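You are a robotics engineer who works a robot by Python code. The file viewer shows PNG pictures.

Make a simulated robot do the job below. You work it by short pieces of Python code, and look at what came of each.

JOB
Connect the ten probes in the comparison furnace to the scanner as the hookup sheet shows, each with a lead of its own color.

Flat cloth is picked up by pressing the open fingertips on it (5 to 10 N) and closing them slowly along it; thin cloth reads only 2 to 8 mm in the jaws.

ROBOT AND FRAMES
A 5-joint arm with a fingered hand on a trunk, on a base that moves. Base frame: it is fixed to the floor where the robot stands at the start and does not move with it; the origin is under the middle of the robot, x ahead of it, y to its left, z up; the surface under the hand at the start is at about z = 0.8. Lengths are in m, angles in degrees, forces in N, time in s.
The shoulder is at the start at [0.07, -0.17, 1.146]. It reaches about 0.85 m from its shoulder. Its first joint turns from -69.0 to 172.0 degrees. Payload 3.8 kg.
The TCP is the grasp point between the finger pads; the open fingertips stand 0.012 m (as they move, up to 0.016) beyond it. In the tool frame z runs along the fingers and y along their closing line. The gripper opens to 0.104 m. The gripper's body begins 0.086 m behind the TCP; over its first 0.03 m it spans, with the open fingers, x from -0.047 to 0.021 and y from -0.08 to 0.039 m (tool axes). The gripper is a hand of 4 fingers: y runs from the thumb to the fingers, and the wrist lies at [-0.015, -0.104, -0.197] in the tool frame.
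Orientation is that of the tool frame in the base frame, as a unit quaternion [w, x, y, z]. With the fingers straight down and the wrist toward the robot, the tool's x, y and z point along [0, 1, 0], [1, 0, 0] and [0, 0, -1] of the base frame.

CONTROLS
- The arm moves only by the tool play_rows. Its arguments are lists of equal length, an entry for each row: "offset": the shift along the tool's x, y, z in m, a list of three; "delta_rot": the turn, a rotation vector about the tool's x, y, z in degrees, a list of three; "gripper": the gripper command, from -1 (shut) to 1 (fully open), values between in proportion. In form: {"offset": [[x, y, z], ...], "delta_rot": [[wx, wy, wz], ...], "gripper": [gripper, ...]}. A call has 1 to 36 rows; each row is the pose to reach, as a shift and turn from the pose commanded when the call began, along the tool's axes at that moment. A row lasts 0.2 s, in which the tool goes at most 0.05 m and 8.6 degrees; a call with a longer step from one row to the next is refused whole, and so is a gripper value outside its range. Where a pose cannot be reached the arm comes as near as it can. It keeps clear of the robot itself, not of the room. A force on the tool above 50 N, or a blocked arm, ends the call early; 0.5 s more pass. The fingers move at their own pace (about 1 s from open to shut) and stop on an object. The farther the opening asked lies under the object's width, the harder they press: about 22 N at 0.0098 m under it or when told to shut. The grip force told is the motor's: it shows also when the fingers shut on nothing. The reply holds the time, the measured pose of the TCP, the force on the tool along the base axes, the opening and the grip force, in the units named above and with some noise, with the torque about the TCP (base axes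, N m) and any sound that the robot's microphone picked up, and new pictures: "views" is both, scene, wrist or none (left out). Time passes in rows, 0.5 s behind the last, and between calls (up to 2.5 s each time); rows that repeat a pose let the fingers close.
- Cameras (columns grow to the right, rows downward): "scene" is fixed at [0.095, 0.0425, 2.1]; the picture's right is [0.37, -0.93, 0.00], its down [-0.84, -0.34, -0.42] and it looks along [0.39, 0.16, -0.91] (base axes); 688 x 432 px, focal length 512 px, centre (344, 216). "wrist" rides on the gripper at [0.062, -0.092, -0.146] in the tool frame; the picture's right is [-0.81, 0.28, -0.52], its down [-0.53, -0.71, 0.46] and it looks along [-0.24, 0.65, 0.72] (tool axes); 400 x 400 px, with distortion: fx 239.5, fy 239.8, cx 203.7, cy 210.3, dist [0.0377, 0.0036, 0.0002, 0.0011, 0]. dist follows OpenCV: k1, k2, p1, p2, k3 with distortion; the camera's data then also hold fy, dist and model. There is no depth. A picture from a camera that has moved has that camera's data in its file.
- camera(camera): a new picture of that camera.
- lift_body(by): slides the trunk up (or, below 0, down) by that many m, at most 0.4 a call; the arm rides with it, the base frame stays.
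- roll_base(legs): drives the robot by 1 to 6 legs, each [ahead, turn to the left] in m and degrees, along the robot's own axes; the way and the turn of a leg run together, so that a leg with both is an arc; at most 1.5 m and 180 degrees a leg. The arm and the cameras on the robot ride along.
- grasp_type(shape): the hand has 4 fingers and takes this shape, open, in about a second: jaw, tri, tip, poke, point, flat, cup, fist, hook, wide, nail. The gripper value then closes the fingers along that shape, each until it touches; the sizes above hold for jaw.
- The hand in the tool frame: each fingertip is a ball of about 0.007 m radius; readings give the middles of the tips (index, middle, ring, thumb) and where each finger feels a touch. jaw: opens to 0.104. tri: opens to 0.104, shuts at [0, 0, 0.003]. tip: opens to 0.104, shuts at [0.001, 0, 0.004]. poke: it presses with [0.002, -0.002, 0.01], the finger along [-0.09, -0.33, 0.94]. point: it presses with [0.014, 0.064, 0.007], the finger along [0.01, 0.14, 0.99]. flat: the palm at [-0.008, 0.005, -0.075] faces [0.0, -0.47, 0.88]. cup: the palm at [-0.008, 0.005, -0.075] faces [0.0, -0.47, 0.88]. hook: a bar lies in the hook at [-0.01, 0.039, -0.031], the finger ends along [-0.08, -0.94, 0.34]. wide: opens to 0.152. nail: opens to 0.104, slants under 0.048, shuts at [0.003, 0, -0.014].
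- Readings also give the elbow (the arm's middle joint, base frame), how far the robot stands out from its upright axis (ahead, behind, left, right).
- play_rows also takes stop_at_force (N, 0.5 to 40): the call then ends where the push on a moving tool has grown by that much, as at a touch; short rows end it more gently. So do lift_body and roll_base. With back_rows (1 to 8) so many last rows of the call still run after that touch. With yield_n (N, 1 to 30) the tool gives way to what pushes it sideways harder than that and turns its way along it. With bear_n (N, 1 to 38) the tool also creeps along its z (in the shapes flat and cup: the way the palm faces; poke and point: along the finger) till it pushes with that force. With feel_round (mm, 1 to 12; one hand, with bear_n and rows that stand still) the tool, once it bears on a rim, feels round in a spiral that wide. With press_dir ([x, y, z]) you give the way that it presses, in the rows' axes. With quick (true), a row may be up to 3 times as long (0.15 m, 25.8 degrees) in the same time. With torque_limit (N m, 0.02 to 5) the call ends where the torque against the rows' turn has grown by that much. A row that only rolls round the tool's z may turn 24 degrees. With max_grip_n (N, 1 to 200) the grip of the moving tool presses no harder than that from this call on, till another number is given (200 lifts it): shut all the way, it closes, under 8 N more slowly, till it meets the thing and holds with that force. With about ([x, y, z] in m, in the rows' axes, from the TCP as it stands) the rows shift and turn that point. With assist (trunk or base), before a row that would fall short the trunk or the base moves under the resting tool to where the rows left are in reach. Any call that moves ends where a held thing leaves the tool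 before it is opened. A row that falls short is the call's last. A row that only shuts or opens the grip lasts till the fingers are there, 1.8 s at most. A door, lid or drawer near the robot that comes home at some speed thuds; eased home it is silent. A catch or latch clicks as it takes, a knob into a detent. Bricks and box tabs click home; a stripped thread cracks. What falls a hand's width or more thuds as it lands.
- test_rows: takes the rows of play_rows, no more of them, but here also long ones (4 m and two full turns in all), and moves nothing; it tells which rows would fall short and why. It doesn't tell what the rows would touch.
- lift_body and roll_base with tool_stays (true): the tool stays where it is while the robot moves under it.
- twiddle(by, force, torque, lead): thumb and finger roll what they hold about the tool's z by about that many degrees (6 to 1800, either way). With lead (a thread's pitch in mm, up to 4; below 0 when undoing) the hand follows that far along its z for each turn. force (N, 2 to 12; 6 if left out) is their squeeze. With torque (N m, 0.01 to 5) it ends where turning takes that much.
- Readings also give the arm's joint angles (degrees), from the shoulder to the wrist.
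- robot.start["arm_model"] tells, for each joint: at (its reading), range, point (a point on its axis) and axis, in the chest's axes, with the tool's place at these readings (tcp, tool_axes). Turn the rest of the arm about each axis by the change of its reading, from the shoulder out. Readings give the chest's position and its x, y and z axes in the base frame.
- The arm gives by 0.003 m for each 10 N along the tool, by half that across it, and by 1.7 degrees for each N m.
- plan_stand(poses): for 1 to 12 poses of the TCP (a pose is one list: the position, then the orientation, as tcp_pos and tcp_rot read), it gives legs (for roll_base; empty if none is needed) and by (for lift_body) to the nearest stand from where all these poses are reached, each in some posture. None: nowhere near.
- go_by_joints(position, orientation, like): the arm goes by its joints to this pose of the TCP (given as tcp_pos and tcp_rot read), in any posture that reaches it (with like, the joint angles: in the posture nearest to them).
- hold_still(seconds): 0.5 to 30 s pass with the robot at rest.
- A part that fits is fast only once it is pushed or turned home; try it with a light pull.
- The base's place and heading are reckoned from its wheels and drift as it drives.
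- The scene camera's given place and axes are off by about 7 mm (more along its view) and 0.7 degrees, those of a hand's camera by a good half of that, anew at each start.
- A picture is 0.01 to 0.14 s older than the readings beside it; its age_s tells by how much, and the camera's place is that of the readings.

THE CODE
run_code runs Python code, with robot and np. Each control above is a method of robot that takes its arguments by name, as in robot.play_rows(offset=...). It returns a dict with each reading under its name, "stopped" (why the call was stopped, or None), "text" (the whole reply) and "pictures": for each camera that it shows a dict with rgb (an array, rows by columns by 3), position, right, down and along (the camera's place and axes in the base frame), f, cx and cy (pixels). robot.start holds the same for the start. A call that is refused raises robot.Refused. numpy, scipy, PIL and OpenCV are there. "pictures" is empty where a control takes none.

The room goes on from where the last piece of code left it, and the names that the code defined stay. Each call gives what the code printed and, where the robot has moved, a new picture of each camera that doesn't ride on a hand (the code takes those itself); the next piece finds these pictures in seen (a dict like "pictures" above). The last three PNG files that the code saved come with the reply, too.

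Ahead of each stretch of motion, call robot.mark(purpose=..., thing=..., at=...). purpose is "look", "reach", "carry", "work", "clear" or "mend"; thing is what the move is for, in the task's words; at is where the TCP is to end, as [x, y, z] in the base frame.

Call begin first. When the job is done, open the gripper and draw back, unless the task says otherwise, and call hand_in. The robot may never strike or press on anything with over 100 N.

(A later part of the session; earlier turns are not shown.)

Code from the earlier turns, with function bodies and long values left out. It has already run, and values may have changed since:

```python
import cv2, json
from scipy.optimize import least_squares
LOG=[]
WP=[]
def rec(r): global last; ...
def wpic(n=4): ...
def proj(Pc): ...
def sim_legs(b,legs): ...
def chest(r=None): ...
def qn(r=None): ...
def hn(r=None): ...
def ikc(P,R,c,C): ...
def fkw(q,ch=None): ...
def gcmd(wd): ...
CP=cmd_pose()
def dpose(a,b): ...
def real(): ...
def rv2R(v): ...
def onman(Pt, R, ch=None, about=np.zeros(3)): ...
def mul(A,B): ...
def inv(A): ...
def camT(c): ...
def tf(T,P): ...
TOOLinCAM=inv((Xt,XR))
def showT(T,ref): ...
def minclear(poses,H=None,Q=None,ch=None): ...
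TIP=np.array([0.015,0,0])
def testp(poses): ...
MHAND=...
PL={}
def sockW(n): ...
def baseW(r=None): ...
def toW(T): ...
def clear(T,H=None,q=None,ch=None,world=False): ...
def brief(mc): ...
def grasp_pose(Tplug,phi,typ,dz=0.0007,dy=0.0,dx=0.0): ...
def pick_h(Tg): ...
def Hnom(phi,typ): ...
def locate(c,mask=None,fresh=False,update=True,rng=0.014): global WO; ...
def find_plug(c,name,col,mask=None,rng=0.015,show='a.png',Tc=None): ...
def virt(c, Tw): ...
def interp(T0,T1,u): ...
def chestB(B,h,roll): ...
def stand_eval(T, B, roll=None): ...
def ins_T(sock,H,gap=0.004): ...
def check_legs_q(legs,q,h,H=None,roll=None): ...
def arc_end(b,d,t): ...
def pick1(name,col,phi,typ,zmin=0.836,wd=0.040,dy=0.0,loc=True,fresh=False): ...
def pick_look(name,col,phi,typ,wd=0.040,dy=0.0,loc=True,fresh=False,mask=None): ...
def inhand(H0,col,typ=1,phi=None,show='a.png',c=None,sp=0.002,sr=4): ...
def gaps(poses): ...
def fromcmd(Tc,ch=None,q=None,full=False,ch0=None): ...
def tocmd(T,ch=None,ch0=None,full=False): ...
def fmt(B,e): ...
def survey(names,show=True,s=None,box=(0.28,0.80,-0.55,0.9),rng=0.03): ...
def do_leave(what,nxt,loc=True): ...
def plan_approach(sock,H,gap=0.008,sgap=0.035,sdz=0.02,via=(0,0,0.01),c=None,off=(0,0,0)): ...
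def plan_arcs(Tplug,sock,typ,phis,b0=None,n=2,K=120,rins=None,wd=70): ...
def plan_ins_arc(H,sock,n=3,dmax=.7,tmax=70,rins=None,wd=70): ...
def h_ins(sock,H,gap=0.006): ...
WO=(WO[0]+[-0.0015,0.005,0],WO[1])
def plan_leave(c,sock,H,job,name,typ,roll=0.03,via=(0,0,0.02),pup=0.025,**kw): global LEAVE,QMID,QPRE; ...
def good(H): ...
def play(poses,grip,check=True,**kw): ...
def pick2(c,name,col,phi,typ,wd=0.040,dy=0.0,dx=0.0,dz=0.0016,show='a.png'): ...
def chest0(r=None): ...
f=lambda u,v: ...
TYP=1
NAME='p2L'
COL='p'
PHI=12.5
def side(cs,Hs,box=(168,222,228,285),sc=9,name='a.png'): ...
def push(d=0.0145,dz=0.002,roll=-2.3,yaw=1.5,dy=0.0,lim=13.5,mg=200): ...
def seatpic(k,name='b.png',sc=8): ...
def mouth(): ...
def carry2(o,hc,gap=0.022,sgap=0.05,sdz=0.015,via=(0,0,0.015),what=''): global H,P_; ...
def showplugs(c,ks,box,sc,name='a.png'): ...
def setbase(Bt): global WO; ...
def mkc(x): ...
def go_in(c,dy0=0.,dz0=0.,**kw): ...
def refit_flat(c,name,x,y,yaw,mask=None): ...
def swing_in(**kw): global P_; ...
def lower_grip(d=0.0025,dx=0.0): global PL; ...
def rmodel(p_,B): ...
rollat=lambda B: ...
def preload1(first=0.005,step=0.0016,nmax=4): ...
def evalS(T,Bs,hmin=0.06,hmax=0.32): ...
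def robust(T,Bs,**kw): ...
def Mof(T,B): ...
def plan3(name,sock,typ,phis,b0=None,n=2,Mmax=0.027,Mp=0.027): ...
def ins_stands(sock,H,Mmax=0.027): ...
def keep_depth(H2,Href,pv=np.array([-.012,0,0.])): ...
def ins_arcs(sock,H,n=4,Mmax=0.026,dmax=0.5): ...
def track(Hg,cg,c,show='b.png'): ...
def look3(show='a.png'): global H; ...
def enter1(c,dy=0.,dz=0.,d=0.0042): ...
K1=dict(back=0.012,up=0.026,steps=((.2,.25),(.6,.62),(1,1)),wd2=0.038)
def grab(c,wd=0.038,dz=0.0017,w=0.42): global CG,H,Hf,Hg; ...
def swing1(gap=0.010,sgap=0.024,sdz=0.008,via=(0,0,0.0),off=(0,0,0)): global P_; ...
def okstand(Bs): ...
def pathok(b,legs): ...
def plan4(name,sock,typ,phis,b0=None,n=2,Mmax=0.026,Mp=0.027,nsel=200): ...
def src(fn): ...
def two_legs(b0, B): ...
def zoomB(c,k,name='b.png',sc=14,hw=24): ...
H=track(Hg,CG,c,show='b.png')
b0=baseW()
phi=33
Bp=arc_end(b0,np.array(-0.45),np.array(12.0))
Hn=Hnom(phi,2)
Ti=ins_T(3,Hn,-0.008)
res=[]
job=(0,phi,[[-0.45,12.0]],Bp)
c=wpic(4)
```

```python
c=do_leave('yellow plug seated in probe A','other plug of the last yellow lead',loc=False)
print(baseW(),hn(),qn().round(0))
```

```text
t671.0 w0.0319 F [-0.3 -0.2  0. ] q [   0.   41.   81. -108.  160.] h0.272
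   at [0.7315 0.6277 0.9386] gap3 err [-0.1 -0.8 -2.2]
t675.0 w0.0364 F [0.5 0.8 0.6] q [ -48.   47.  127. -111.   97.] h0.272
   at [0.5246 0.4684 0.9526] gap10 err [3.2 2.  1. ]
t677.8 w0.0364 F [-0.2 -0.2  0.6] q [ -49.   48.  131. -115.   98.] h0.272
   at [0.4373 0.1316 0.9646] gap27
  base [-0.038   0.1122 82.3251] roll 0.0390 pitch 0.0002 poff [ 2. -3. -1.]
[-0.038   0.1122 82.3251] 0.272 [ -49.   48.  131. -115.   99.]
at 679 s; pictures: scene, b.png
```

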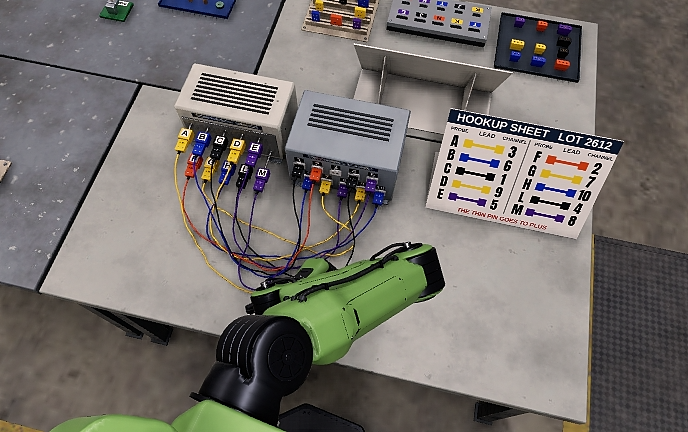

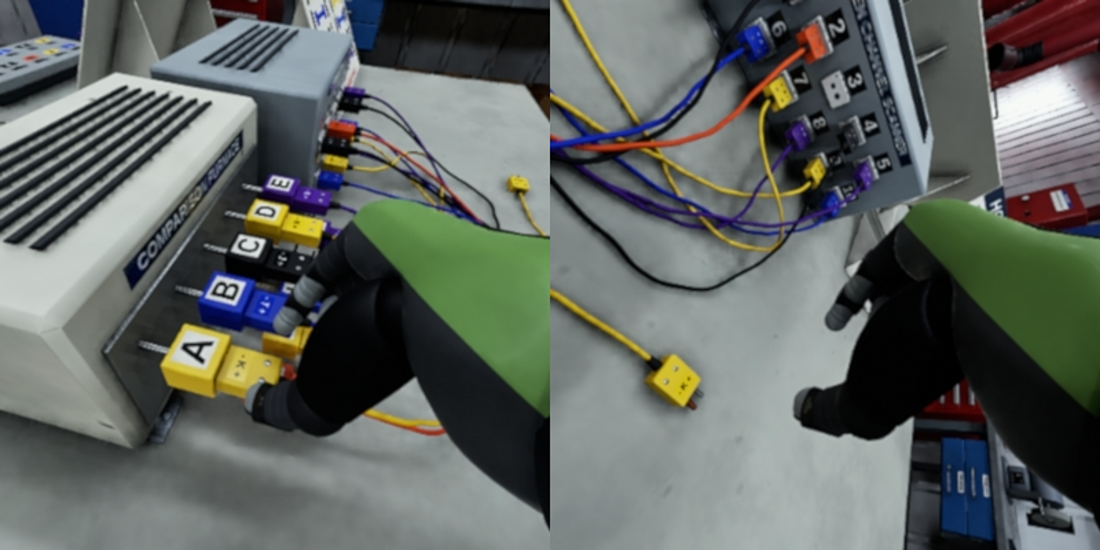

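```python
c=wpic(6); c['Tw']=mul(WO,camT(c))
PL['y3R']=find_plug(c,'y3R','y',rng=0.025)
Tg=grasp_pose(PL['y3R'],PHI,TYP,dz=0.0005); print(PHI,TYP,pick_h(Tg),hn(),toW(fkw(qn()))[0],toW(Tg)[0])
Tgv=virt(c,toW(Tg)); ch=chest(); c0=chest0()
for hh in (0.13,0.145,0.16,0.175):
    ch2=(ch[0]+ch[1][:,2]*(hh-hn()),ch[1]); c02=(c0[0]+[0,0,hh-hn()],c0[1])
    T1=onman(*Tgv,ch2); q=ikc(*T1,*ch2)[0]; Tc,q0,e=tocmd(T1,ch2,c02,True)
    print(hh,dpose(T1,Tgv)[1],q.round(1),'gap',np.linalg.norm(Tc[0]-T1[0]).round(4),brief(clear(T1,None,q,ch2)))
```

```text
y3R score 0.85 mid [0.4406 0.104  0.8064] yaw -91.5 moved [-0.4 -3.5  0. ] {'n': 75, 'ns': 2, 'rms': 0.28}
33 2 [(np.float64(0.167), array([ -47.7,   43.7,  121.3, -108. ,   96.9]))] 0.272 [0.4385 0.1317 0.9651] [0.4408 0.112  0.815 ]
0.13 [-0.8  -3.23  1.58] [ -51.    47.6  128.5 -114.1  100.1] gap 0.0217 {'table': (0.002, 1)}
0.145 [-0.46 -1.91  0.94] [ -49.9   46.   125.8 -111.5   98.9] gap 0.0217 {'table': (0.003, 1)}
0.16 [-0.15 -0.63  0.31] [ -48.7   44.4  122.9 -109.    97.7] gap 0.0217 {'table': (0.003, 1)}
0.175 [ 0.14  0.61 -0.3 ] [ -47.4   42.8  120.  -106.5   96.5] gap 0.0217 {'table': (0.003, 0)}
at 679 s; pictures: a.png
```

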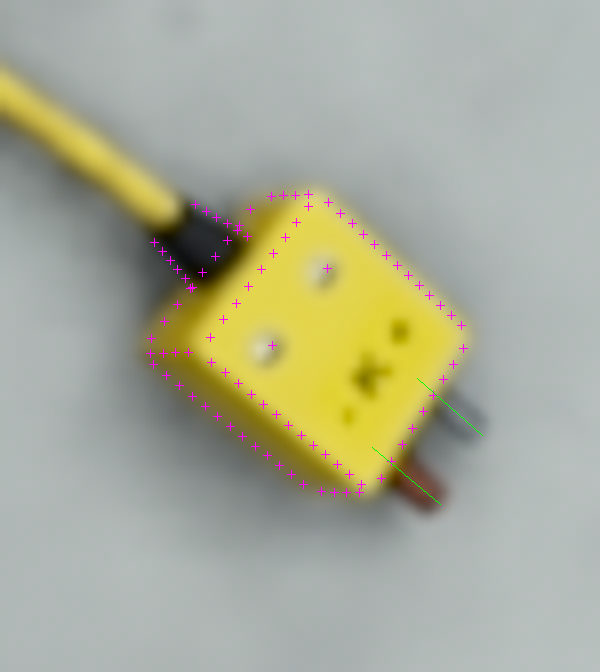

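```python
PLsave=PL['y3R']
c=pick1(NAME,COL,PHI,TYP,wd=0.037,loc=False)
```

```text
h exact [(np.float64(0.167), array([ -47.7,   43.7,  121.3, -108. ,   96.9]))] by -0.105
t680.5 w0.0364 F [ 0.5  0.4 -0.5] q [ -49.   48.  131. -114.   98.] h0.167
   at [0.4352 0.1325 0.8573] gap24 err [-2.   1.  -2.1]
y3R score 0.76 mid [0.4393 0.104  0.8064] yaw -91.2 moved [-1.2  0.   0. ] {'n': 64, 'ns': 2, 'rms': 0.27}
to go [  5.1 -19.8 -42.4] [-1.82  1.89 -3.34] off-square [ 0.02  0.07 -0.04] M21 {'table': (0.004, 1)}
at 681 s; pictures: scene, a.png
```

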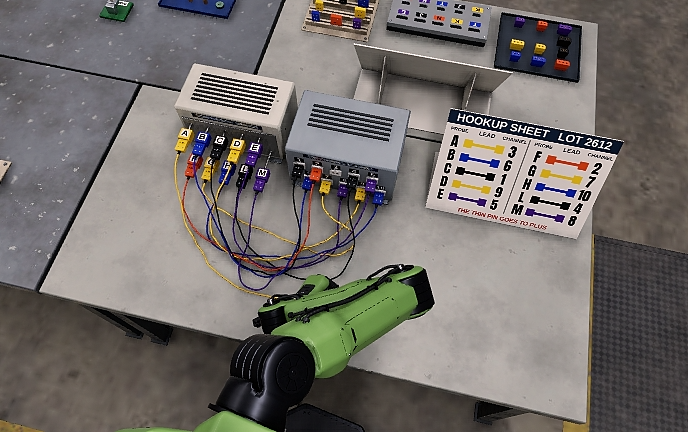

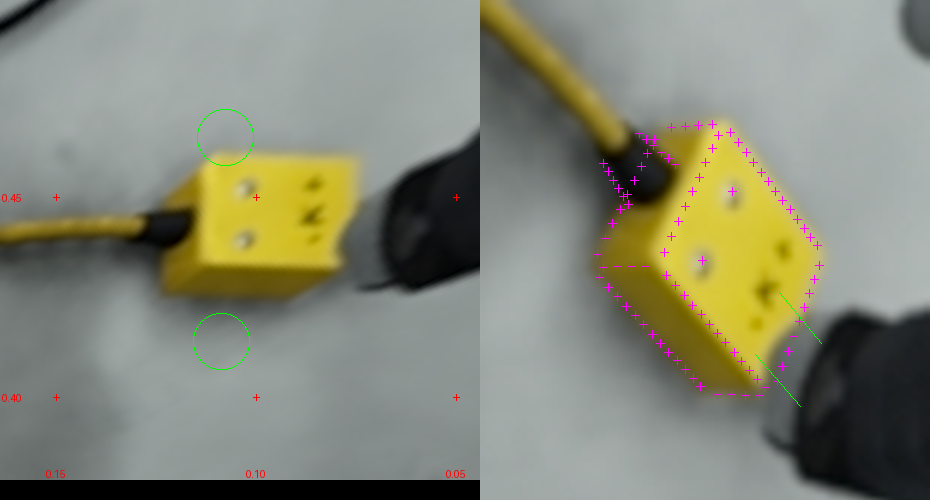

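```python
T0=fromcmd(CP); T1=virt(c,toW(grasp_pose(PL['y3R'],PHI,TYP,dz=0.012))); P_=[]
for ul,uz in ((.25,.15),(.6,.45),(.9,.78),(1,1)):
    T=interp(T0,T1,ul); P_.append(onman(np.r_[T[0][:2],T0[0][2]+uz*(T1[0][2]-T0[0][2])],T[1]))
print(gaps(P_),testp(P_),brief(minclear(P_)))
r=play(P_,gcmd(0.037)); PLsave=PL['y3R']
c=pick_look(NAME,COL,PHI,TYP,wd=0.037,loc=False)
```

```text
[22, 22, 21, 21, 21] every row is in reach {'table': (0.014, 1, 3)}
t682.3 STOPPED: stopped in row 4: the arm was blocked; the commanded pose is now the measured one w0.0359 F [ 0.3 -0.7 -0.2] q [ -49.   45.  124. -110.   98.] h0.168
    stopped in row 4 : the arm was blocked; the commanded pose is now the measured one
   at [0.4376 0.1087 0.8253] gap20 err [-1.5 -1.4 -0.8]
y3R score 0.74 mid [0.4392 0.1039 0.8064] yaw -91.2 moved [-0.1 -0.1  0. ] {'n': 65, 'ns': 2, 'rms': 0.23}
to go [  1.4   3.3 -10.6] [ 0.4   0.67 -0.39] off-square [ 0.01  0.05 -0.03] M21 {'table': (0.004, 1)}
at 682 s; pictures: scene, a.png
```

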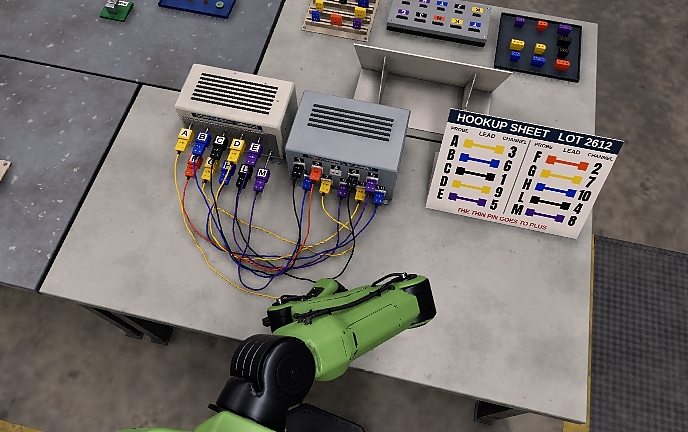

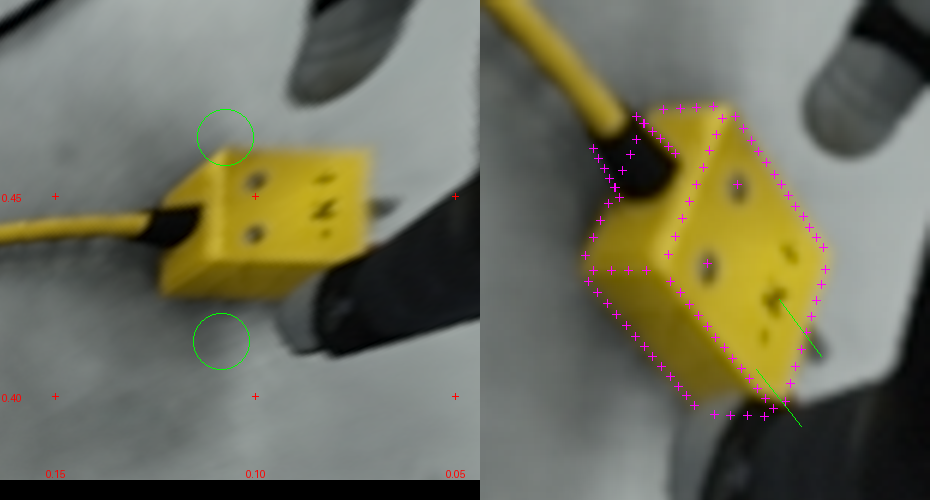

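```python
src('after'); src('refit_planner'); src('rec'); print(r['text'])
print(CP, real())
```

```text
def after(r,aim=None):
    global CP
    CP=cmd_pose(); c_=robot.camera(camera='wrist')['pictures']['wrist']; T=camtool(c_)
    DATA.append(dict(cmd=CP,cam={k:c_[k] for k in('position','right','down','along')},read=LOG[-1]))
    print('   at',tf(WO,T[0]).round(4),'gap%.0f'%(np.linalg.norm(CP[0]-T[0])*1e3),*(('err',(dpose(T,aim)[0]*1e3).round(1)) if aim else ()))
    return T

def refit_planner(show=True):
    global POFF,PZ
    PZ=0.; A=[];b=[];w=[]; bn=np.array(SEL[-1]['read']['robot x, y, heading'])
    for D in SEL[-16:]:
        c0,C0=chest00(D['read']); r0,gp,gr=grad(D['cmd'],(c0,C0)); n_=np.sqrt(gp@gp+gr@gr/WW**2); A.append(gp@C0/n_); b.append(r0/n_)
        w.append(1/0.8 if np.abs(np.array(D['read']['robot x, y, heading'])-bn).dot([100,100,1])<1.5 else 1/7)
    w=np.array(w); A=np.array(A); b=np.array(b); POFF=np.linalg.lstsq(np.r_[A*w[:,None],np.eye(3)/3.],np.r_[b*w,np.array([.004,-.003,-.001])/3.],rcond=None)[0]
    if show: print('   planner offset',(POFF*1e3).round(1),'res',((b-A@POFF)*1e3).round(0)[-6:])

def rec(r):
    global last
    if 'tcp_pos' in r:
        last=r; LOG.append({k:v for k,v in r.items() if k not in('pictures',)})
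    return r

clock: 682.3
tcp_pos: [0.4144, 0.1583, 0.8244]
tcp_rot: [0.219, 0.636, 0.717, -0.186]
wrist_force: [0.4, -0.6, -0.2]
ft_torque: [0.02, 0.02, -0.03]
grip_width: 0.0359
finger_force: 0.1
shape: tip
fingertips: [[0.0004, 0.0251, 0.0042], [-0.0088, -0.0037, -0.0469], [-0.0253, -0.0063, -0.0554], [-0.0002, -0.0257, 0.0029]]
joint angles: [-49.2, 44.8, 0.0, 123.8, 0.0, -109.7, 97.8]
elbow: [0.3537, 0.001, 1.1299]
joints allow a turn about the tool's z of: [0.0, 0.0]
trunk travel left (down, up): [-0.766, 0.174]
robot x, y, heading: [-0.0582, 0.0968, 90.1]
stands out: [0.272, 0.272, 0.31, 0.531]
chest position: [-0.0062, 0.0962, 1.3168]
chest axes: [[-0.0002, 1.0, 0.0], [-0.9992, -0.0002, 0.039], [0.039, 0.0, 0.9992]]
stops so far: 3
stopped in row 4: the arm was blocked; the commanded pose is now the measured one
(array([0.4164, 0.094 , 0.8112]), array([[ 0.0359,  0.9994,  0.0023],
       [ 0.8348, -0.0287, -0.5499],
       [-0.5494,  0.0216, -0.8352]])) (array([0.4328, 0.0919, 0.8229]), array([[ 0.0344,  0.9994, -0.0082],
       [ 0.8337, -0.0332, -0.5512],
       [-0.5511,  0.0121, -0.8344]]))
at 682 s; pictures: none, as the robot has not moved
```

```python
H=pick2(c,NAME,COL,PHI,TYP,wd=0.036,dz=0.0007); CG=WP[-1]
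if H is not None:
    print(good(H),(tf(inv(H),np.array(last['fingertips'])[[0,3]])*1e3).round(1).tolist()); H2=inhand(H,COL,TYP,c=CG,sp=0.003,sr=2,show='b.png')
```

```text
t684.7 w0.0249 F [-0.2  0.3  0.3] q [ -48.   44.  122. -108.   97.] h0.168
   at [0.4391 0.1144 0.8145] gap20 err [ 0.6  3.7 -0.8]
grip 17.8
{'n': 38, 'ns': 2, 'rms': 0.38} tool z 0.8154 in-hand offset [ 0.3 -0.7 -0.9] rot [ 0.13 -0.12  1.59]
True [[-24.4, 17.9, 5.4], [-24.1, -16.3, 6.9]]
in-hand offset [ 0.4 -0.3 -1.4] rot [0.32 1.62 2.89] {'n': 40, 'ns': 2, 'rms': 0.35} tips in plug frame [[-24.2, 17.7, 5.6], [-24.8, -16.5, 7.3]]
at 685 s; pictures: scene, a.png, b.png
```

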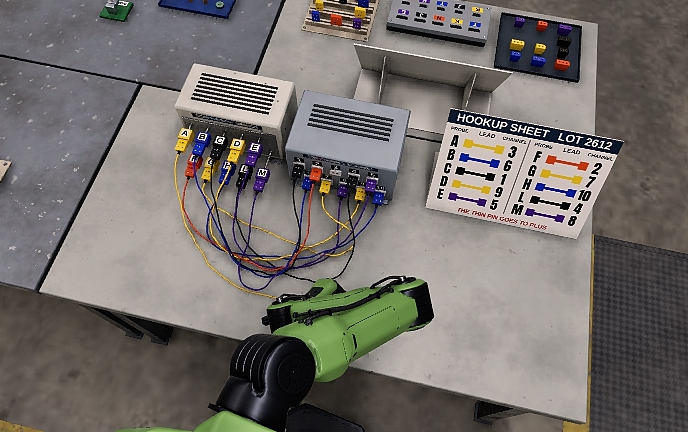

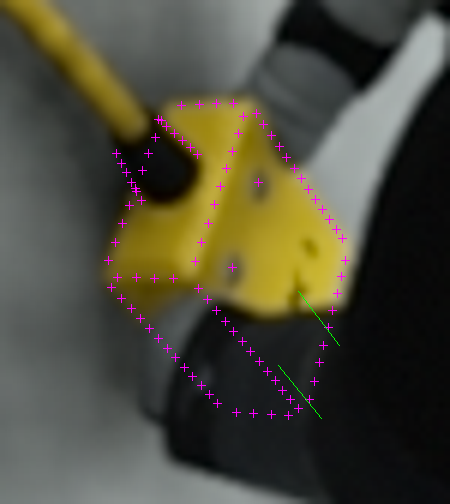

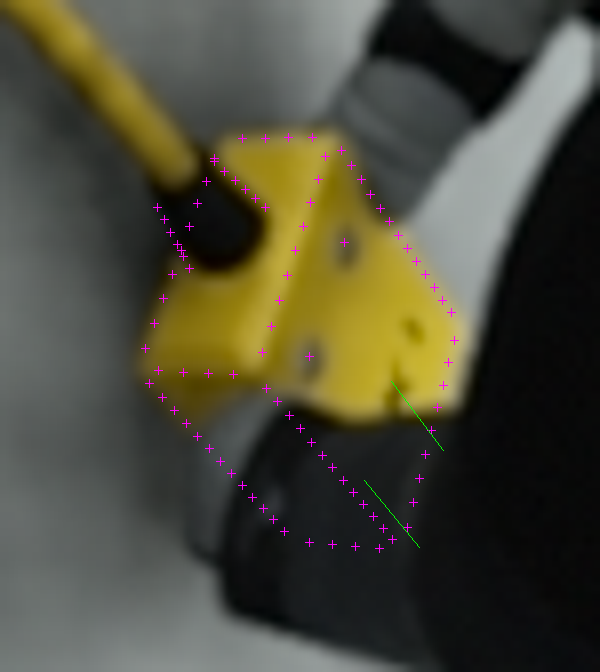

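```python
print([ (tf(inv(H),np.array(t_))*1e3).round(1) for t_ in last['touch'] if t_ is not None and np.ndim(t_)==1 and len(t_)==3])
SOCK=3; H=interp(H,H2,0.2)
o3=plan_ins_arc(H,SOCK,n=5); print(o3)
```

```text
[array([-24. ,  13.9,   6.4]), array([-24.5, -10.6,   7.8])]
0 c78 arc [  0.27 -36.  ] detour 0.04 s0.00 [0.08, 0.35, 46.33] h0.271 M23 q[-43, 70, 85, 7, 17] Dx2.7 Sl3.7
1 c83 arc [  0.23 -33.  ] detour 0.06 s0.00 [0.05, 0.32, 49.33] h0.265 M24 q[-42, 71, 85, 6, 20] Dx2.8 Sl3.5
2 c88 arc [  0.19 -29.  ] detour 0.07 s0.00 [0.03, 0.29, 53.33] h0.267 M26 q[-41, 70, 82, 5, 22] Dx2.7 Sl3.4
3 c93 arc [  0.23 -29.  ] detour 0.02 s0.00 [0.05, 0.32, 53.33] h0.299 M30 q[-41, 64, 76, 11, 16] Dx2.2 Sl2.7
4 c93 arc [  0.15 -27.  ] detour 0.11 s0.00 [0.02, 0.25, 55.33] h0.250 M25 q[-41, 73, 83, 3, 26] Dx3.1 Sl3.7
[([np.float64(0.27), np.float64(-36.0)], array([ 0.0771,  0.3516, 46.3251]), np.float64(0.27158601688225775), np.float64(0.0)), ([np.float64(0.23), np.float64(-33.0)], array([ 0.0549,  0.3191, 49.3251]), np.float64(0.26577873693733484), np.float64(0.0)), ([np.float64(0.19), np.float64(-29.0)], array([ 0.033 ,  0.2863, 53.3251]), np.float64(0.26784270661489273), np.float64(0.0)), ([np.float64(0.23), np.float64(-29.0)], array([ 0.0479,  0.3229, 53.3251]), np.float64(0.29984052265782557), np.float64(0.0)), ([np.float64(0.15), np.float64(-27.0)], array([ 0.0157,  0.2508, 55.3251]), np.float64(0.2507444712164608), np.float64(0.0))]
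at 685 s; pictures: none, as the robot has not moved
```

```python
o=o3[0]; hc=o[2]+0.012
check_legs_q([o[0]],qn(),hc,H,0.03)
Aend=sockW('A')[0]-[0.046,0,0]
print([round(float(np.linalg.norm(tf(mul(fkw(qn(),chestB(b,hc,0.03)[0]),H),[-.046,0,0])-Aend)),3) for b in sim_legs(baseW(),[o[0]])[::4]])
res_=carry2(o,hc,gap=0.02,sgap=0.042,sdz=0.012,via=(0,0,0.01),what='yellow plug to channel 3')
```

```text
legs [[0.27, -36.0]] end [ 0.0771  0.3516 46.3251] hand [[0.43, 0.11, 0.93], [0.45, 0.1, 0.93], [0.46, 0.08, 0.93]] leg dist 0.525 max bx 0.077 clear {}
[0.572, 0.573, 0.575, 0.579, 0.585, 0.592]
t686.5 w0.0234 F [0.8 0.2 0.2] q [ -48.   44.  122. -109.   97.] h0.283
   at [0.4425 0.1126 0.9315] gap24 err [ 3.4 -1.8  1.4]
grip 18.5
t689.0 w0.0234 F [ 0.1  0.4 -0.6] q [ -47.   43.  120. -107.   96.] h0.282
   at [0.4588 0.0761 0.9264] gap14
  base [ 0.0767  0.3549 46.0251] roll 0.0262 pitch 0.0002 poff [ 2. -4. -0.]
grip 17.5
in-hand offset [ 0.4 -0.3 -1.9] rot [ 1.7  -2.39  1.78] {'n': 41, 'ns': 2, 'rms': 0.39} tips in plug frame [[-24.7, 17.6, 5.9], [-26.1, -16.7, 8.1]]
ins [0.08, 0.35, 46.03] h0.261 M16 q[-43, 71, 83, 11, 18] Dx3.1 Sl3.8
rows 25 [ -58.   44.   85. -105.   13.] [-44.  81. 122.  10.  96.] end rot [-0.05  0.1   0.05] {'scan': (0.02, 13, 24), 'plugs': (0.012, 0, 24)} gaps [14, 12, 9, 3, 5, 13, 16, 17]
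  path [[0.46, 0.076, 0.928], [0.507, 0.097, 0.929], [0.561, 0.13, 0.932], [0.623, 0.168, 0.93], [0.678, 0.195, 0.929], [0.704, 0.198, 0.915]] every row is in reach
at 691 s; pictures: scene, a.png, b.png
```

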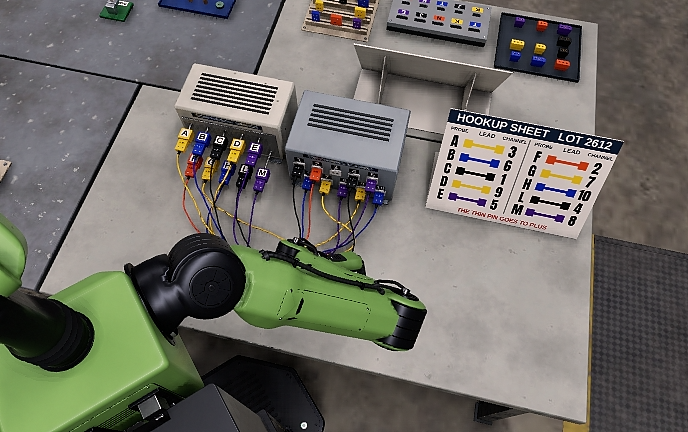

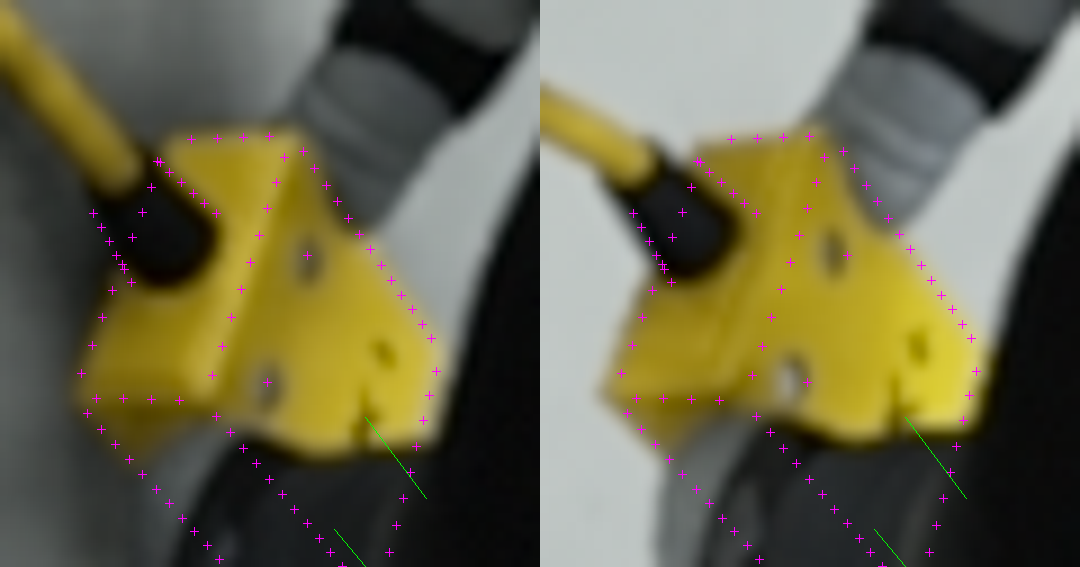

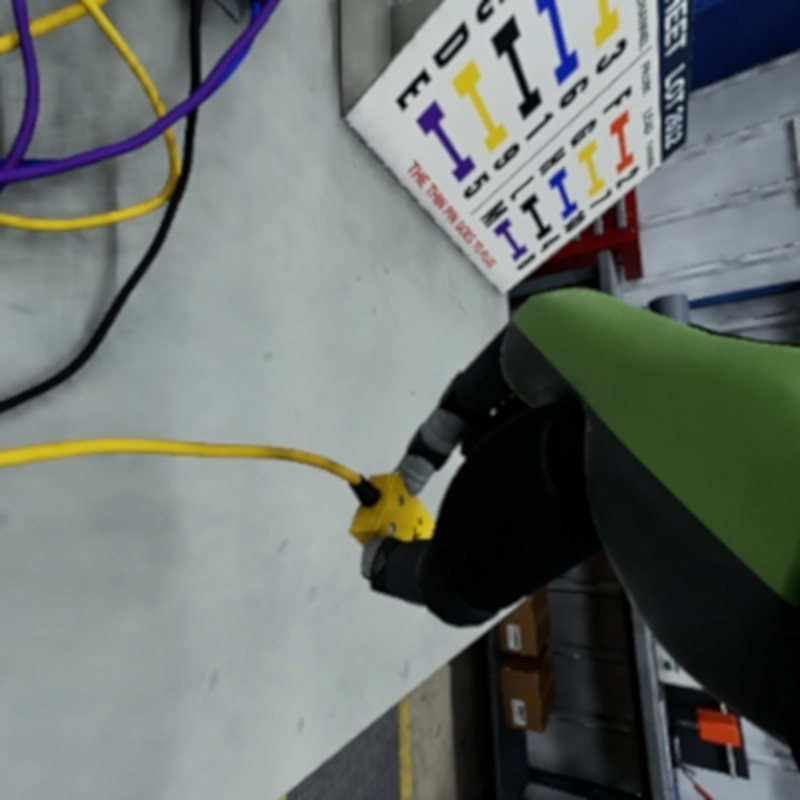

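```python
for L in LOG:
    q=L['joint angles']
    if L['finger_force']>6 and q[5]>-15 and abs(np.array(L['wrist_force'])).max()<2.5 and L['grip_width']<0.03:
        t=L.get('touch'); 
        print(L['clock'],L['grip_width'],L['finger_force'],np.array(L['fingertips'])[[0,3]].round(4).tolist(),[t[0],t[3]] if t else None)
print('now')
for L in LOG[-5:]:
    t=L.get('touch'); print(L['clock'],L['grip_width'],L['finger_force'],np.array(L['fingertips'])[[0,3]].round(4).tolist(),[t[0],t[3]] if t else None)
```

```text
44.6 0.0228 9.9 [[0.0, 0.0174, 0.0037], [0.0011, -0.0166, 0.0025]] [[0.0002, 0.0135, 0.0045], [-0.0011, -0.0117, 0.0028]]
88.4 0.0237 18.6 [[0.0035, 0.0154, 0.0043], [0.0003, -0.0179, 0.0018]] [[0.0016, 0.0115, 0.0027], [0.0001, -0.013, 0.0038]]
90.1 0.0218 21.9 [[0.0002, 0.0158, 0.0029], [0.0008, -0.0182, 0.0024]] [[0.0008, 0.0124, 0.0021], [0.0024, -0.0125, 0.0023]]
201.3 0.0238 17.2 [[0.0008, 0.0174, 0.003], [0.0007, -0.0163, 0.0016]] [[0.0006, 0.013, 0.0027], [0.0013, -0.0121, 0.002]]
202.2 0.0238 18.0 [[0.0008, 0.0174, 0.003], [0.0007, -0.0163, 0.0016]] [[0.0005, 0.0129, 0.0028], [0.0006, -0.0121, 0.0021]]
203.1 0.0238 18.2 [[0.0008, 0.0174, 0.003], [0.0007, -0.0163, 0.0016]] [[0.0008, 0.0132, 0.0032], [0.0012, -0.0119, 0.0019]]
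225.2 0.0228 8.8 [[0.001, 0.0177, 0.0038], [0.0003, -0.018, 0.0022]] [[0.0012, 0.0129, 0.0042], [-0.0003, -0.0132, 0.003]]
227.0 0.0228 9.2 [[0.001, 0.0177, 0.0038], [0.0003, -0.018, 0.0022]] [[0.0001, 0.0125, 0.0048], [0.0005, -0.0134, 0.0033]]
228.0 0.0228 9.0 [[0.001, 0.0177, 0.0038], [0.0003, -0.018, 0.0022]] [[0.0013, 0.0132, 0.0038], [-0.0007, -0.012, 0.0031]]
229.3 0.0224 9.7 [[0.0002, 0.0172, 0.0037], [0.0003, -0.0191, 0.0031]] [[0.0011, 0.0118, 0.0044], [0.0001, -0.0126, 0.0029]]
230.6 0.0224 10.3 [[0.0002, 0.0172, 0.0037], [0.0003, -0.0191, 0.0031]] [[-0.0001, 0.0122, 0.0041], [0.0001, -0.0123, 0.0028]]
237.5 0.0188 9.8 [[0.0005, 0.0158, 0.0039], [0.0013, -0.0175, 0.0033]] [[-0.0002, 0.0128, 0.0041], [0.0017, -0.0124, 0.0022]]
264.0 0.0247 10.0 [[0.001, 0.0184, 0.0047], [0.0006, -0.0182, 0.0015]] [[0.0015, 0.0134, 0.0044], [0.0005, -0.013, 0.0017]]
266.6 0.0236 10.2 [[0.0005, 0.0179, 0.0045], [0.0004, -0.0179, 0.0022]] [[-0.0006, 0.013, 0.0042], [0.001, -0.0125, 0.002]]
267.6 0.0236 10.0 [[0.0005, 0.0179, 0.0045], [0.0004, -0.0179, 0.0022]] [[0.0, 0.0126, 0.0044], [-0.0003, -0.0119, 0.002]]
268.7 0.0232 10.1 [[0.0005, 0.0179, 0.0045], [0.0015, -0.0179, 0.0025]] [[0.0002, 0.0137, 0.0039], [0.0012, -0.0128, 0.0023]]
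269.8 0.0232 9.8 [[0.0005, 0.0179, 0.0045], [0.0015, -0.0179, 0.0025]] [[-0.0001, 0.0131, 0.0043], [0.001, -0.0113, 0.0017]]
300.7 0.0202 18.3 [[0.0003, 0.0175, 0.0042], [0.0018, -0.017, 0.0022]] [[0.0011, 0.0142, 0.003], [0.0023, -0.0115, 0.0037]]
302.3 0.0202 17.7 [[-0.0001, 0.0181, 0.0043], [0.0002, -0.017, 0.0022]] [[0.0009, 0.0137, 0.0043], [-0.0002, -0.0108, 0.0021]]
303.6 0.0202 18.3 [[-0.0001, 0.0181, 0.0043], [0.0002, -0.017, 0.0022]] [[-0.0002, 0.0139, 0.0048], [0.0003, -0.0125, 0.0022]]
304.9 0.02 21.9 [[-0.0009, 0.0163, 0.004], [-0.0005, -0.0176, 0.002]] [[0.0003, 0.0138, 0.002], [-0.0017, -0.0124, 0.0031]]
305.8 0.0199 21.8 [[-0.0009, 0.0163, 0.004], [-0.0005, -0.0176, 0.002]] [[-0.0006, 0.0128, 0.0024], [-0.0006, -0.0121, 0.0015]]
386.4 0.0222 18.0 [[0.0017, 0.0172, 0.0047], [0.0006, -0.0173, 0.0025]] [[0.0021, 0.0128, 0.0043], [0.0013, -0.0116, 0.0024]]
387.6 0.0222 17.8 [[0.0017, 0.0172, 0.0047], [0.0006, -0.0173, 0.0025]] [[0.0022, 0.0134, 0.0041], [0.0008, -0.0114, 0.0023]]
388.5 0.0222 17.7 [[0.0017, 0.0172, 0.0047], [0.0006, -0.0173, 0.0025]] [[0.0016, 0.0128, 0.0046], [0.0014, -0.0114, 0.0023]]
389.9 0.0222 17.9 [[0.0017, 0.0172, 0.0047], [0.0006, -0.0173, 0.0025]] [[0.0018, 0.013, 0.0039], [0.0012, -0.0114, 0.0019]]
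420.6 0.0214 18.6 [[-0.0003, 0.0167, 0.0037], [0.0007, -0.0166, 0.0029]] [[0.0, 0.0135, 0.003], [0.0011, -0.0117, 0.0024]]
421.8 0.0214 18.4 [[-0.0003, 0.0167, 0.0037], [0.0007, -0.0166, 0.0029]] [[-0.0006, 0.0132, 0.0033], [0.001, -0.0119, 0.0029]]
422.6 0.0214 18.5 [[-0.0003, 0.0167, 0.0037], [-0.0003, -0.0165, 0.0028]] [[-0.0004, 0.0132, 0.0026], [-0.0002, -0.0121, 0.0029]]
446.5 0.0236 17.9 [[0.001, 0.0179, 0.0029], [0.0003, -0.0166, 0.001]] [[0.0007, 0.0144, 0.003], [0.0001, -0.012, 0.0025]]
448.9 0.0236 18.6 [[0.001, 0.0179, 0.0029], [0.0003, -0.0166, 0.001]] [[0.0012, 0.0141, 0.0039], [-0.0005, -0.0124, 0.0018]]
449.9 0.0236 17.5 [[0.001, 0.0179, 0.0029], [0.0003, -0.0166, 0.001]] [[0.0007, 0.0144, 0.0026], [0.0002, -0.0122, 0.0021]]
451.2 0.0235 18.4 [[0.0001, 0.0176, 0.0029], [-0.0005, -0.0159, 0.0018]] [[0.0003, 0.0142, 0.0023], [0.0002, -0.0107, 0.0016]]
452.2 0.0235 17.7 [[0.0001, 0.0176, 0.0029], [-0.0005, -0.0159, 0.0018]] [[0.0, 0.0141, 0.0029], [0.0004, -0.0115, 0.0015]]
453.5 0.0235 17.9 [[0.0001, 0.0176, 0.0029], [0.0009, -0.0157, 0.0019]] [[-0.0001, 0.0143, 0.0036], [-0.0001, -0.0112, 0.0016]]
483.9 0.0207 18.3 [[0.0005, 0.0165, 0.0037], [-0.0001, -0.0168, 0.0025]] [[-0.0001, 0.013, 0.0035], [0.0002, -0.0117, 0.0027]]
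485.0 0.0207 17.8 [[0.0005, 0.0165, 0.0037], [-0.0001, -0.0168, 0.0025]] [[0.0003, 0.013, 0.0043], [0.0001, -0.0125, 0.0029]]
486.0 0.0201 18.1 [[0.0005, 0.0165, 0.0037], [-0.0005, -0.0164, 0.0025]] [[0.0, 0.0123, 0.0037], [-0.0007, -0.012, 0.0029]]
now
682.3 0.0359 0.1 [[0.0004, 0.0251, 0.0042], [-0.0002, -0.0257, 0.0029]] None
684.7 0.0249 17.8 [[0.0016, 0.0171, 0.0033], [-0.0002, -0.0171, 0.0027]] [[0.0007, 0.0131, 0.0027], [-0.0002, -0.0114, 0.0017]]
686.5 0.0234 18.5 [[0.0022, 0.0169, 0.0032], [-0.0002, -0.0171, 0.0027]] [[0.0015, 0.0125, 0.003], [0.0, -0.0127, 0.0022]]
689.0 0.0234 18.0 [[0.0022, 0.0169, 0.0032], [-0.0001, -0.0166, 0.0016]] [[0.002, 0.0131, 0.0029], [0.0026, -0.0125, 0.0022]]
690.4 0.0234 17.5 [[0.0022, 0.0169, 0.0032], [0.0019, -0.0174, 0.002]] [[0.0014, 0.0138, 0.0034], [0.0016, -0.0125, 0.0014]]
at 691 s; pictures: none, as the robot has not moved
```

```python
c,H2=res_
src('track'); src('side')
Hg=H
for via in ((0,0,0.01),(0,0,0),(0,0,-0.01),(0,0,0.025),(0,-0.02,0.01),(0,0.02,0.01)):
    print(via); P_=plan_approach(SOCK,H,gap=0.02,sgap=0.042,sdz=0.012,via=via)
```

```text
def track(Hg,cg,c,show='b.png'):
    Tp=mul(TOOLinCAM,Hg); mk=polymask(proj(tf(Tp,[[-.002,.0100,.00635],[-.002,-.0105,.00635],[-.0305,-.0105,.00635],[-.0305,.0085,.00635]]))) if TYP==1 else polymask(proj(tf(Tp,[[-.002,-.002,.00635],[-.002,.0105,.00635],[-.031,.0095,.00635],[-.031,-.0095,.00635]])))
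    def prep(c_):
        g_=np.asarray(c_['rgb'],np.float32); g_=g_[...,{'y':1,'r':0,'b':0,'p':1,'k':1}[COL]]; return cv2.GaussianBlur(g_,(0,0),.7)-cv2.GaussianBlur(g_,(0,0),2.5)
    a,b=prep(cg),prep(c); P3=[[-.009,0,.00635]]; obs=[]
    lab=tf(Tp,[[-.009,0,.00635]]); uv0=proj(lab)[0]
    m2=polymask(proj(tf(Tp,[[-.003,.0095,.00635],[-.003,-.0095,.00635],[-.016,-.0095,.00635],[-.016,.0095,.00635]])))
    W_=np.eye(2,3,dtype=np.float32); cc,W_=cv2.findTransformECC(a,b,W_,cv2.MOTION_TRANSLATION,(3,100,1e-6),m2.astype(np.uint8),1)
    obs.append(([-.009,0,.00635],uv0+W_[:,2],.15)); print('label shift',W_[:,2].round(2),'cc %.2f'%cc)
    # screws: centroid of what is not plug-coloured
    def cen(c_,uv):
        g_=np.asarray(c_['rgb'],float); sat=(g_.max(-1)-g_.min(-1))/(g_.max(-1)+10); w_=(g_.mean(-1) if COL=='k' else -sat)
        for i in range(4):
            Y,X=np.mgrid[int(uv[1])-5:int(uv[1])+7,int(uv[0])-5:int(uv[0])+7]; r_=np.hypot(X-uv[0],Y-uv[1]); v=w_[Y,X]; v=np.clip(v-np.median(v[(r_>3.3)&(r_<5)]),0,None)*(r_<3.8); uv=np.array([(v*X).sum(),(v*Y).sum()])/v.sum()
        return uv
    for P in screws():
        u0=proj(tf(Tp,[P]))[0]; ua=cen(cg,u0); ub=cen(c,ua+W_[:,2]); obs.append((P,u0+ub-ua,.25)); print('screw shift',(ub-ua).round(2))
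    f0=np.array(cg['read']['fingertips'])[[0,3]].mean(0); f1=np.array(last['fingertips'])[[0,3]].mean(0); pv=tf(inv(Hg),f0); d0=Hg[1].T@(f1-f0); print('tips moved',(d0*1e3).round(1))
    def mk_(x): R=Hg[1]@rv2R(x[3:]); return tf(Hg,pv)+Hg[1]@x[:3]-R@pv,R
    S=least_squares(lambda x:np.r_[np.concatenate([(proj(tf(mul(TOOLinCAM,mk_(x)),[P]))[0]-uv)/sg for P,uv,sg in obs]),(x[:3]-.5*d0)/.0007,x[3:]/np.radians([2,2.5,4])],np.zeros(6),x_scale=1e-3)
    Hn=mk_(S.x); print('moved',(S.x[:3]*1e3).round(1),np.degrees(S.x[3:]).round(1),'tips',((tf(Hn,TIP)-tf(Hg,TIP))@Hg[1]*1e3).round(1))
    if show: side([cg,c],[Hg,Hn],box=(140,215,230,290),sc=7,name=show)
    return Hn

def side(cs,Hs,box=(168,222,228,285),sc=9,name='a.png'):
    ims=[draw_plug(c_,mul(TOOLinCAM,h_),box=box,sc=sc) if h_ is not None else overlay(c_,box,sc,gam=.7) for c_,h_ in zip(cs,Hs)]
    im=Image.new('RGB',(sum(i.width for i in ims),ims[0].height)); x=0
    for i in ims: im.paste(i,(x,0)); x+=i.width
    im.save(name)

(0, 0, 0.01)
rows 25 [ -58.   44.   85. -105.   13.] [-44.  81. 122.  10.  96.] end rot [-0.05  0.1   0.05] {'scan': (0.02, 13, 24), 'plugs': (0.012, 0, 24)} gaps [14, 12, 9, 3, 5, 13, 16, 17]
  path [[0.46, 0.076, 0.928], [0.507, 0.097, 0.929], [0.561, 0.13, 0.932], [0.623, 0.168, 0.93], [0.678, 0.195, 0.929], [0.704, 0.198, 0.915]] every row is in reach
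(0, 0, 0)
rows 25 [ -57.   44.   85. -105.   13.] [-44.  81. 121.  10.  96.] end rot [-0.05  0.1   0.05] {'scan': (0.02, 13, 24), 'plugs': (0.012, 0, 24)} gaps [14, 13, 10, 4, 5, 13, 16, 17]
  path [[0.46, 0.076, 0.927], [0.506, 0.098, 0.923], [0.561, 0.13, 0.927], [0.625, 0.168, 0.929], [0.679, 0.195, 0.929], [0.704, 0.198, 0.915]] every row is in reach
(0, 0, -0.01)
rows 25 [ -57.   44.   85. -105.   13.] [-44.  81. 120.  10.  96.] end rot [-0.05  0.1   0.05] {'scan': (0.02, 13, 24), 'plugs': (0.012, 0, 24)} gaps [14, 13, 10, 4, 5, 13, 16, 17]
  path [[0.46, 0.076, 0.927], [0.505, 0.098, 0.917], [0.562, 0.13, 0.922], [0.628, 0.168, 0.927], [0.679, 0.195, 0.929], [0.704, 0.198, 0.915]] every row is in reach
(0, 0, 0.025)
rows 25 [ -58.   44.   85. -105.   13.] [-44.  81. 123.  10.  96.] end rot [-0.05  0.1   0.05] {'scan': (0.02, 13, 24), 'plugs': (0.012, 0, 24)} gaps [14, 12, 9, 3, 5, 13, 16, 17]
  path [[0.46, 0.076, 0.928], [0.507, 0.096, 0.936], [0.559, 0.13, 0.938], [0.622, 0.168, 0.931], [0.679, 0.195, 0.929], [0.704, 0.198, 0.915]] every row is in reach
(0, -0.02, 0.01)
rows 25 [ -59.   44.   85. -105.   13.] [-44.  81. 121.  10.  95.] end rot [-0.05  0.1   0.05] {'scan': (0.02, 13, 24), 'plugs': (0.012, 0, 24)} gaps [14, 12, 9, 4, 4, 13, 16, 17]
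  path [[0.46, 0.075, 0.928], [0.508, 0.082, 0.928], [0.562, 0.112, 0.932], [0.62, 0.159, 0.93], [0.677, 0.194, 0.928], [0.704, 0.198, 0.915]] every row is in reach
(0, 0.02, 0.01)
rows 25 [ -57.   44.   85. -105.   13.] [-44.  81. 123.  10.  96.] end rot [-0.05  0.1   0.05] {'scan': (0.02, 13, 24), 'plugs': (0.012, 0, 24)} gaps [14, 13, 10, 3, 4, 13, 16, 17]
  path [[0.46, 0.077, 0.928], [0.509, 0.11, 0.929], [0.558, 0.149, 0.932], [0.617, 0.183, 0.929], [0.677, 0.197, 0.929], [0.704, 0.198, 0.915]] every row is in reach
at 691 s; pictures: scene
```

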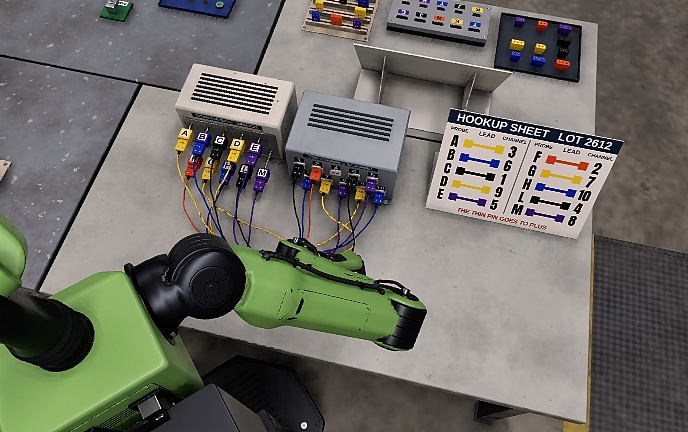

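```python
def backp(uv,Tp,axis,val):
    # point of the plug frame on plane axis=val seen at pixel uv
    def f(x):
        P=np.insert(x,axis,val); return proj(tf(Tp,[P]))[0]-uv
    x=least_squares(f,np.array([-.02,0.]) if axis==2 else np.zeros(2),x_scale=1e-3).x; return np.insert(x,axis,val)
def px(u,v): return np.array([168+u/9-.5,222+v/9-.5])
FE=[('screw1',px(310,258),2,.00635,4),('screw2',px(267,385),2,.00635,4),('plus',px(384,353),2,.00635,3),('K',px(364,412),2,.00635,3),('relief',px(168,245),0,-.036,7)]
def track2(Hg,cg,c,show='b.png',sr=(2,4,2.5)):
    Tp=mul(TOOLinCAM,Hg); obs=[]
    def prep(c_):
        g_=np.log(np.asarray(c_['rgb'],np.float32)[...,:2].mean(-1)+12); g_=cv2.GaussianBlur(g_,(0,0),.6)-cv2.GaussianBlur(g_,(0,0),2.5); return cv2.resize(g_,None,fx=8,fy=8,interpolation=cv2.INTER_CUBIC)
    a,b=prep(cg),prep(c)
    for nm,uv,ax,val,hw in FE:
        P=backp(uv,Tp,ax,val); u,v=np.round((uv+.5)*8).astype(int); w=hw*8; s=32
        m=cv2.matchTemplate(b[v-w-s:v+w+s,u-w-s:u+w+s],a[v-w:v+w,u-w:u+w],cv2.TM_CCOEFF_NORMED); j,i=np.unravel_index(m.argmax(),m.shape); d=np.array([i-s,j-s])/8
        print(nm,(P*1e3).round(1),'shift',d,'cc %.2f'%m.max())
        if m.max()>.6: obs.append((P,uv+d,.2 if nm!='K' else .35))
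    pv=np.array([-.0245,0,.005])
    def mk_(x): R=Hg[1]@rv2R(x[3:]); return tf(Hg,pv)+Hg[1]@x[:3]-R@pv,R
    S=least_squares(lambda x:np.r_[np.concatenate([(proj(tf(mul(TOOLinCAM,mk_(x)),[P]))[0]-uv)/sg for P,uv,sg in obs]),x[:3]/[.0006,.0006,.001],x[3:]/np.radians(sr)],np.zeros(6),x_scale=1e-3)
    Hn=mk_(S.x); Cv=np.linalg.inv(S.jac.T@S.jac); J=np.array([(tf(mk_(S.x+1e-6*e),TIP)-tf(Hn,TIP))@Hg[1]/1e-6 for e in np.eye(6)]).T
    print('moved',(S.x[:3]*1e3).round(1),np.degrees(S.x[3:]).round(1),'tips',((tf(Hn,TIP)-tf(Hg,TIP))@Hg[1]*1e3).round(1),'sd',(np.sqrt(np.diag(J@Cv@J.T))*1e3).round(1),'res',S.fun[:2*len(obs)].round(1))
    if show: side([cg,c],[Hg,Hn],name=show)
    return Hn
Ht=track2(Hg,CG,c)
print(showT(Ht,Hnom(PHI,2)[1]),showT(H2,Hnom(PHI,2)[1]),showT(Hg,Hnom(PHI,2)[1]))
```

```text
screw1 [-26.2   5.4   6.4] shift [-1.75 -1.  ] cc 0.95
screw2 [-26.6  -6.8   6.4] shift [-1.125 -1.75 ] cc 0.93
plus [-10.5   6.    6.4] shift [-0.5   -0.625] cc 0.98
K [-11.1  -0.2   6.4] shift [-0.625 -1.5  ] cc 0.90
relief [-36.    0.2  -0.5] shift [-2.125 -1.   ] cc 0.82
moved [-0.6  0.7 -1.1] [-2.7 -4.  -1.6] tips [-0.4 -0.6  1.7] sd [0.5 0.5 0.5] res [ 0.3 -1.1 -0.9  0.6 -0.4 -0.6  0.6  1.7  0.8  0.5]
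('tips', array([-0.0294, -0.0002,  0.0281]), 'mid', array([ 0.0002, -0.0003,  0.0115]), 'rot(roll,pitch,yaw)', array([-2.43, -3.77,  0.23])) ('tips', array([-0.0291,  0.0008,  0.0292]), 'mid', array([ 0.0001, -0.0003,  0.0119]), 'rot(roll,pitch,yaw)', array([ 1.7 , -2.39,  1.78])) ('tips', array([-0.0288,  0.0005,  0.0297]), 'mid', array([-0.0004, -0.0006,  0.0111]), 'rot(roll,pitch,yaw)', array([0.17, 0.23, 1.85]))
at 691 s; pictures: b.png
```

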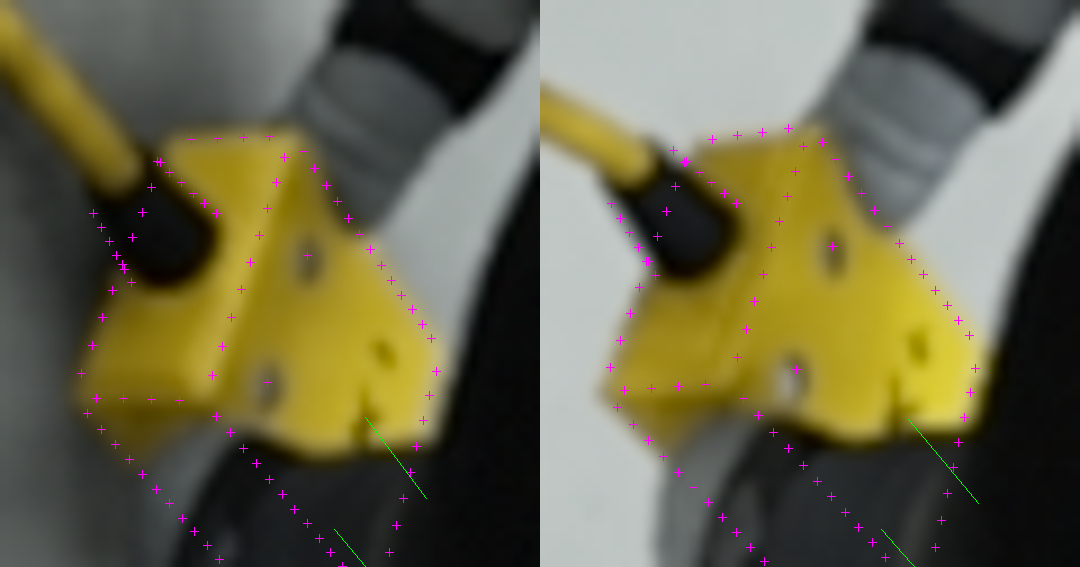

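```python
H=interp(Ht,H2,0.45); print(showT(H,Hnom(PHI,2)[1])); hi=h_ins(SOCK,H); print(hi,hn())
for sg,sd in ((0.042,0.012),(0.036,0.01),(0.033,0.008)):
    P_=plan_approach(SOCK,H,gap=0.02,sgap=sg,sdz=sd,via=(0,0,0.01))
```

```text
('tips', array([-0.0293,  0.0002,  0.0286]), 'mid', array([ 0.0002, -0.0003,  0.0117]), 'rot(roll,pitch,yaw)', array([-0.57, -3.15,  0.93]))
ins [0.08, 0.35, 46.03] h0.253 M16 q[-46, 75, 82, 14, 24] Dx4.0 Sl5.0
0.25269113962703377 0.28200000000000003
rows 25 [ -57.   44.   84. -105.   14.] [-43.  79. 122.  14.  96.] end rot [ 1.14 -2.51 -1.48] {'scan': (0.02, 12, 24), 'plugs': (0.012, 0, 24)} gaps [14, 12, 10, 3, 5, 14, 16, 18]
  path [[0.46, 0.075, 0.928], [0.506, 0.094, 0.928], [0.559, 0.13, 0.93], [0.62, 0.175, 0.928], [0.678, 0.197, 0.927], [0.704, 0.199, 0.914]] every row is in reach
rows 24 [ -55.   44.   84. -105.   14.] [-43.  76. 121.  14.  95.] end rot [ 1.14 -2.51 -1.48] {'scan': (0.02, 12, 23), 'plugs': (0.012, 0, 23)} gaps [14, 12, 10, 4, 6, 15, 18, 18]
  path [[0.46, 0.076, 0.927], [0.499, 0.091, 0.926], [0.546, 0.119, 0.928], [0.595, 0.154, 0.929], [0.645, 0.189, 0.926], [0.686, 0.198, 0.926], [0.704, 0.199, 0.914]] every row is in reach
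rows 24 [ -50.   42.   84. -104.   14.] [-43.  73. 119.  12.  96.] end rot [ 1.14 -2.51 -1.48] {'scan': (0.02, 12, 23), 'plugs': (0.012, 0, 23)} gaps [14, 12, 10, 6, 6, 14, 18, 18]
  path [[0.462, 0.081, 0.92], [0.539, 0.121, 0.9], [0.595, 0.141, 0.921], [0.633, 0.167, 0.931], [0.663, 0.193, 0.927], [0.689, 0.199, 0.922], [0.704, 0.199, 0.914]] every row is in reach
at 691 s; pictures: scene
```

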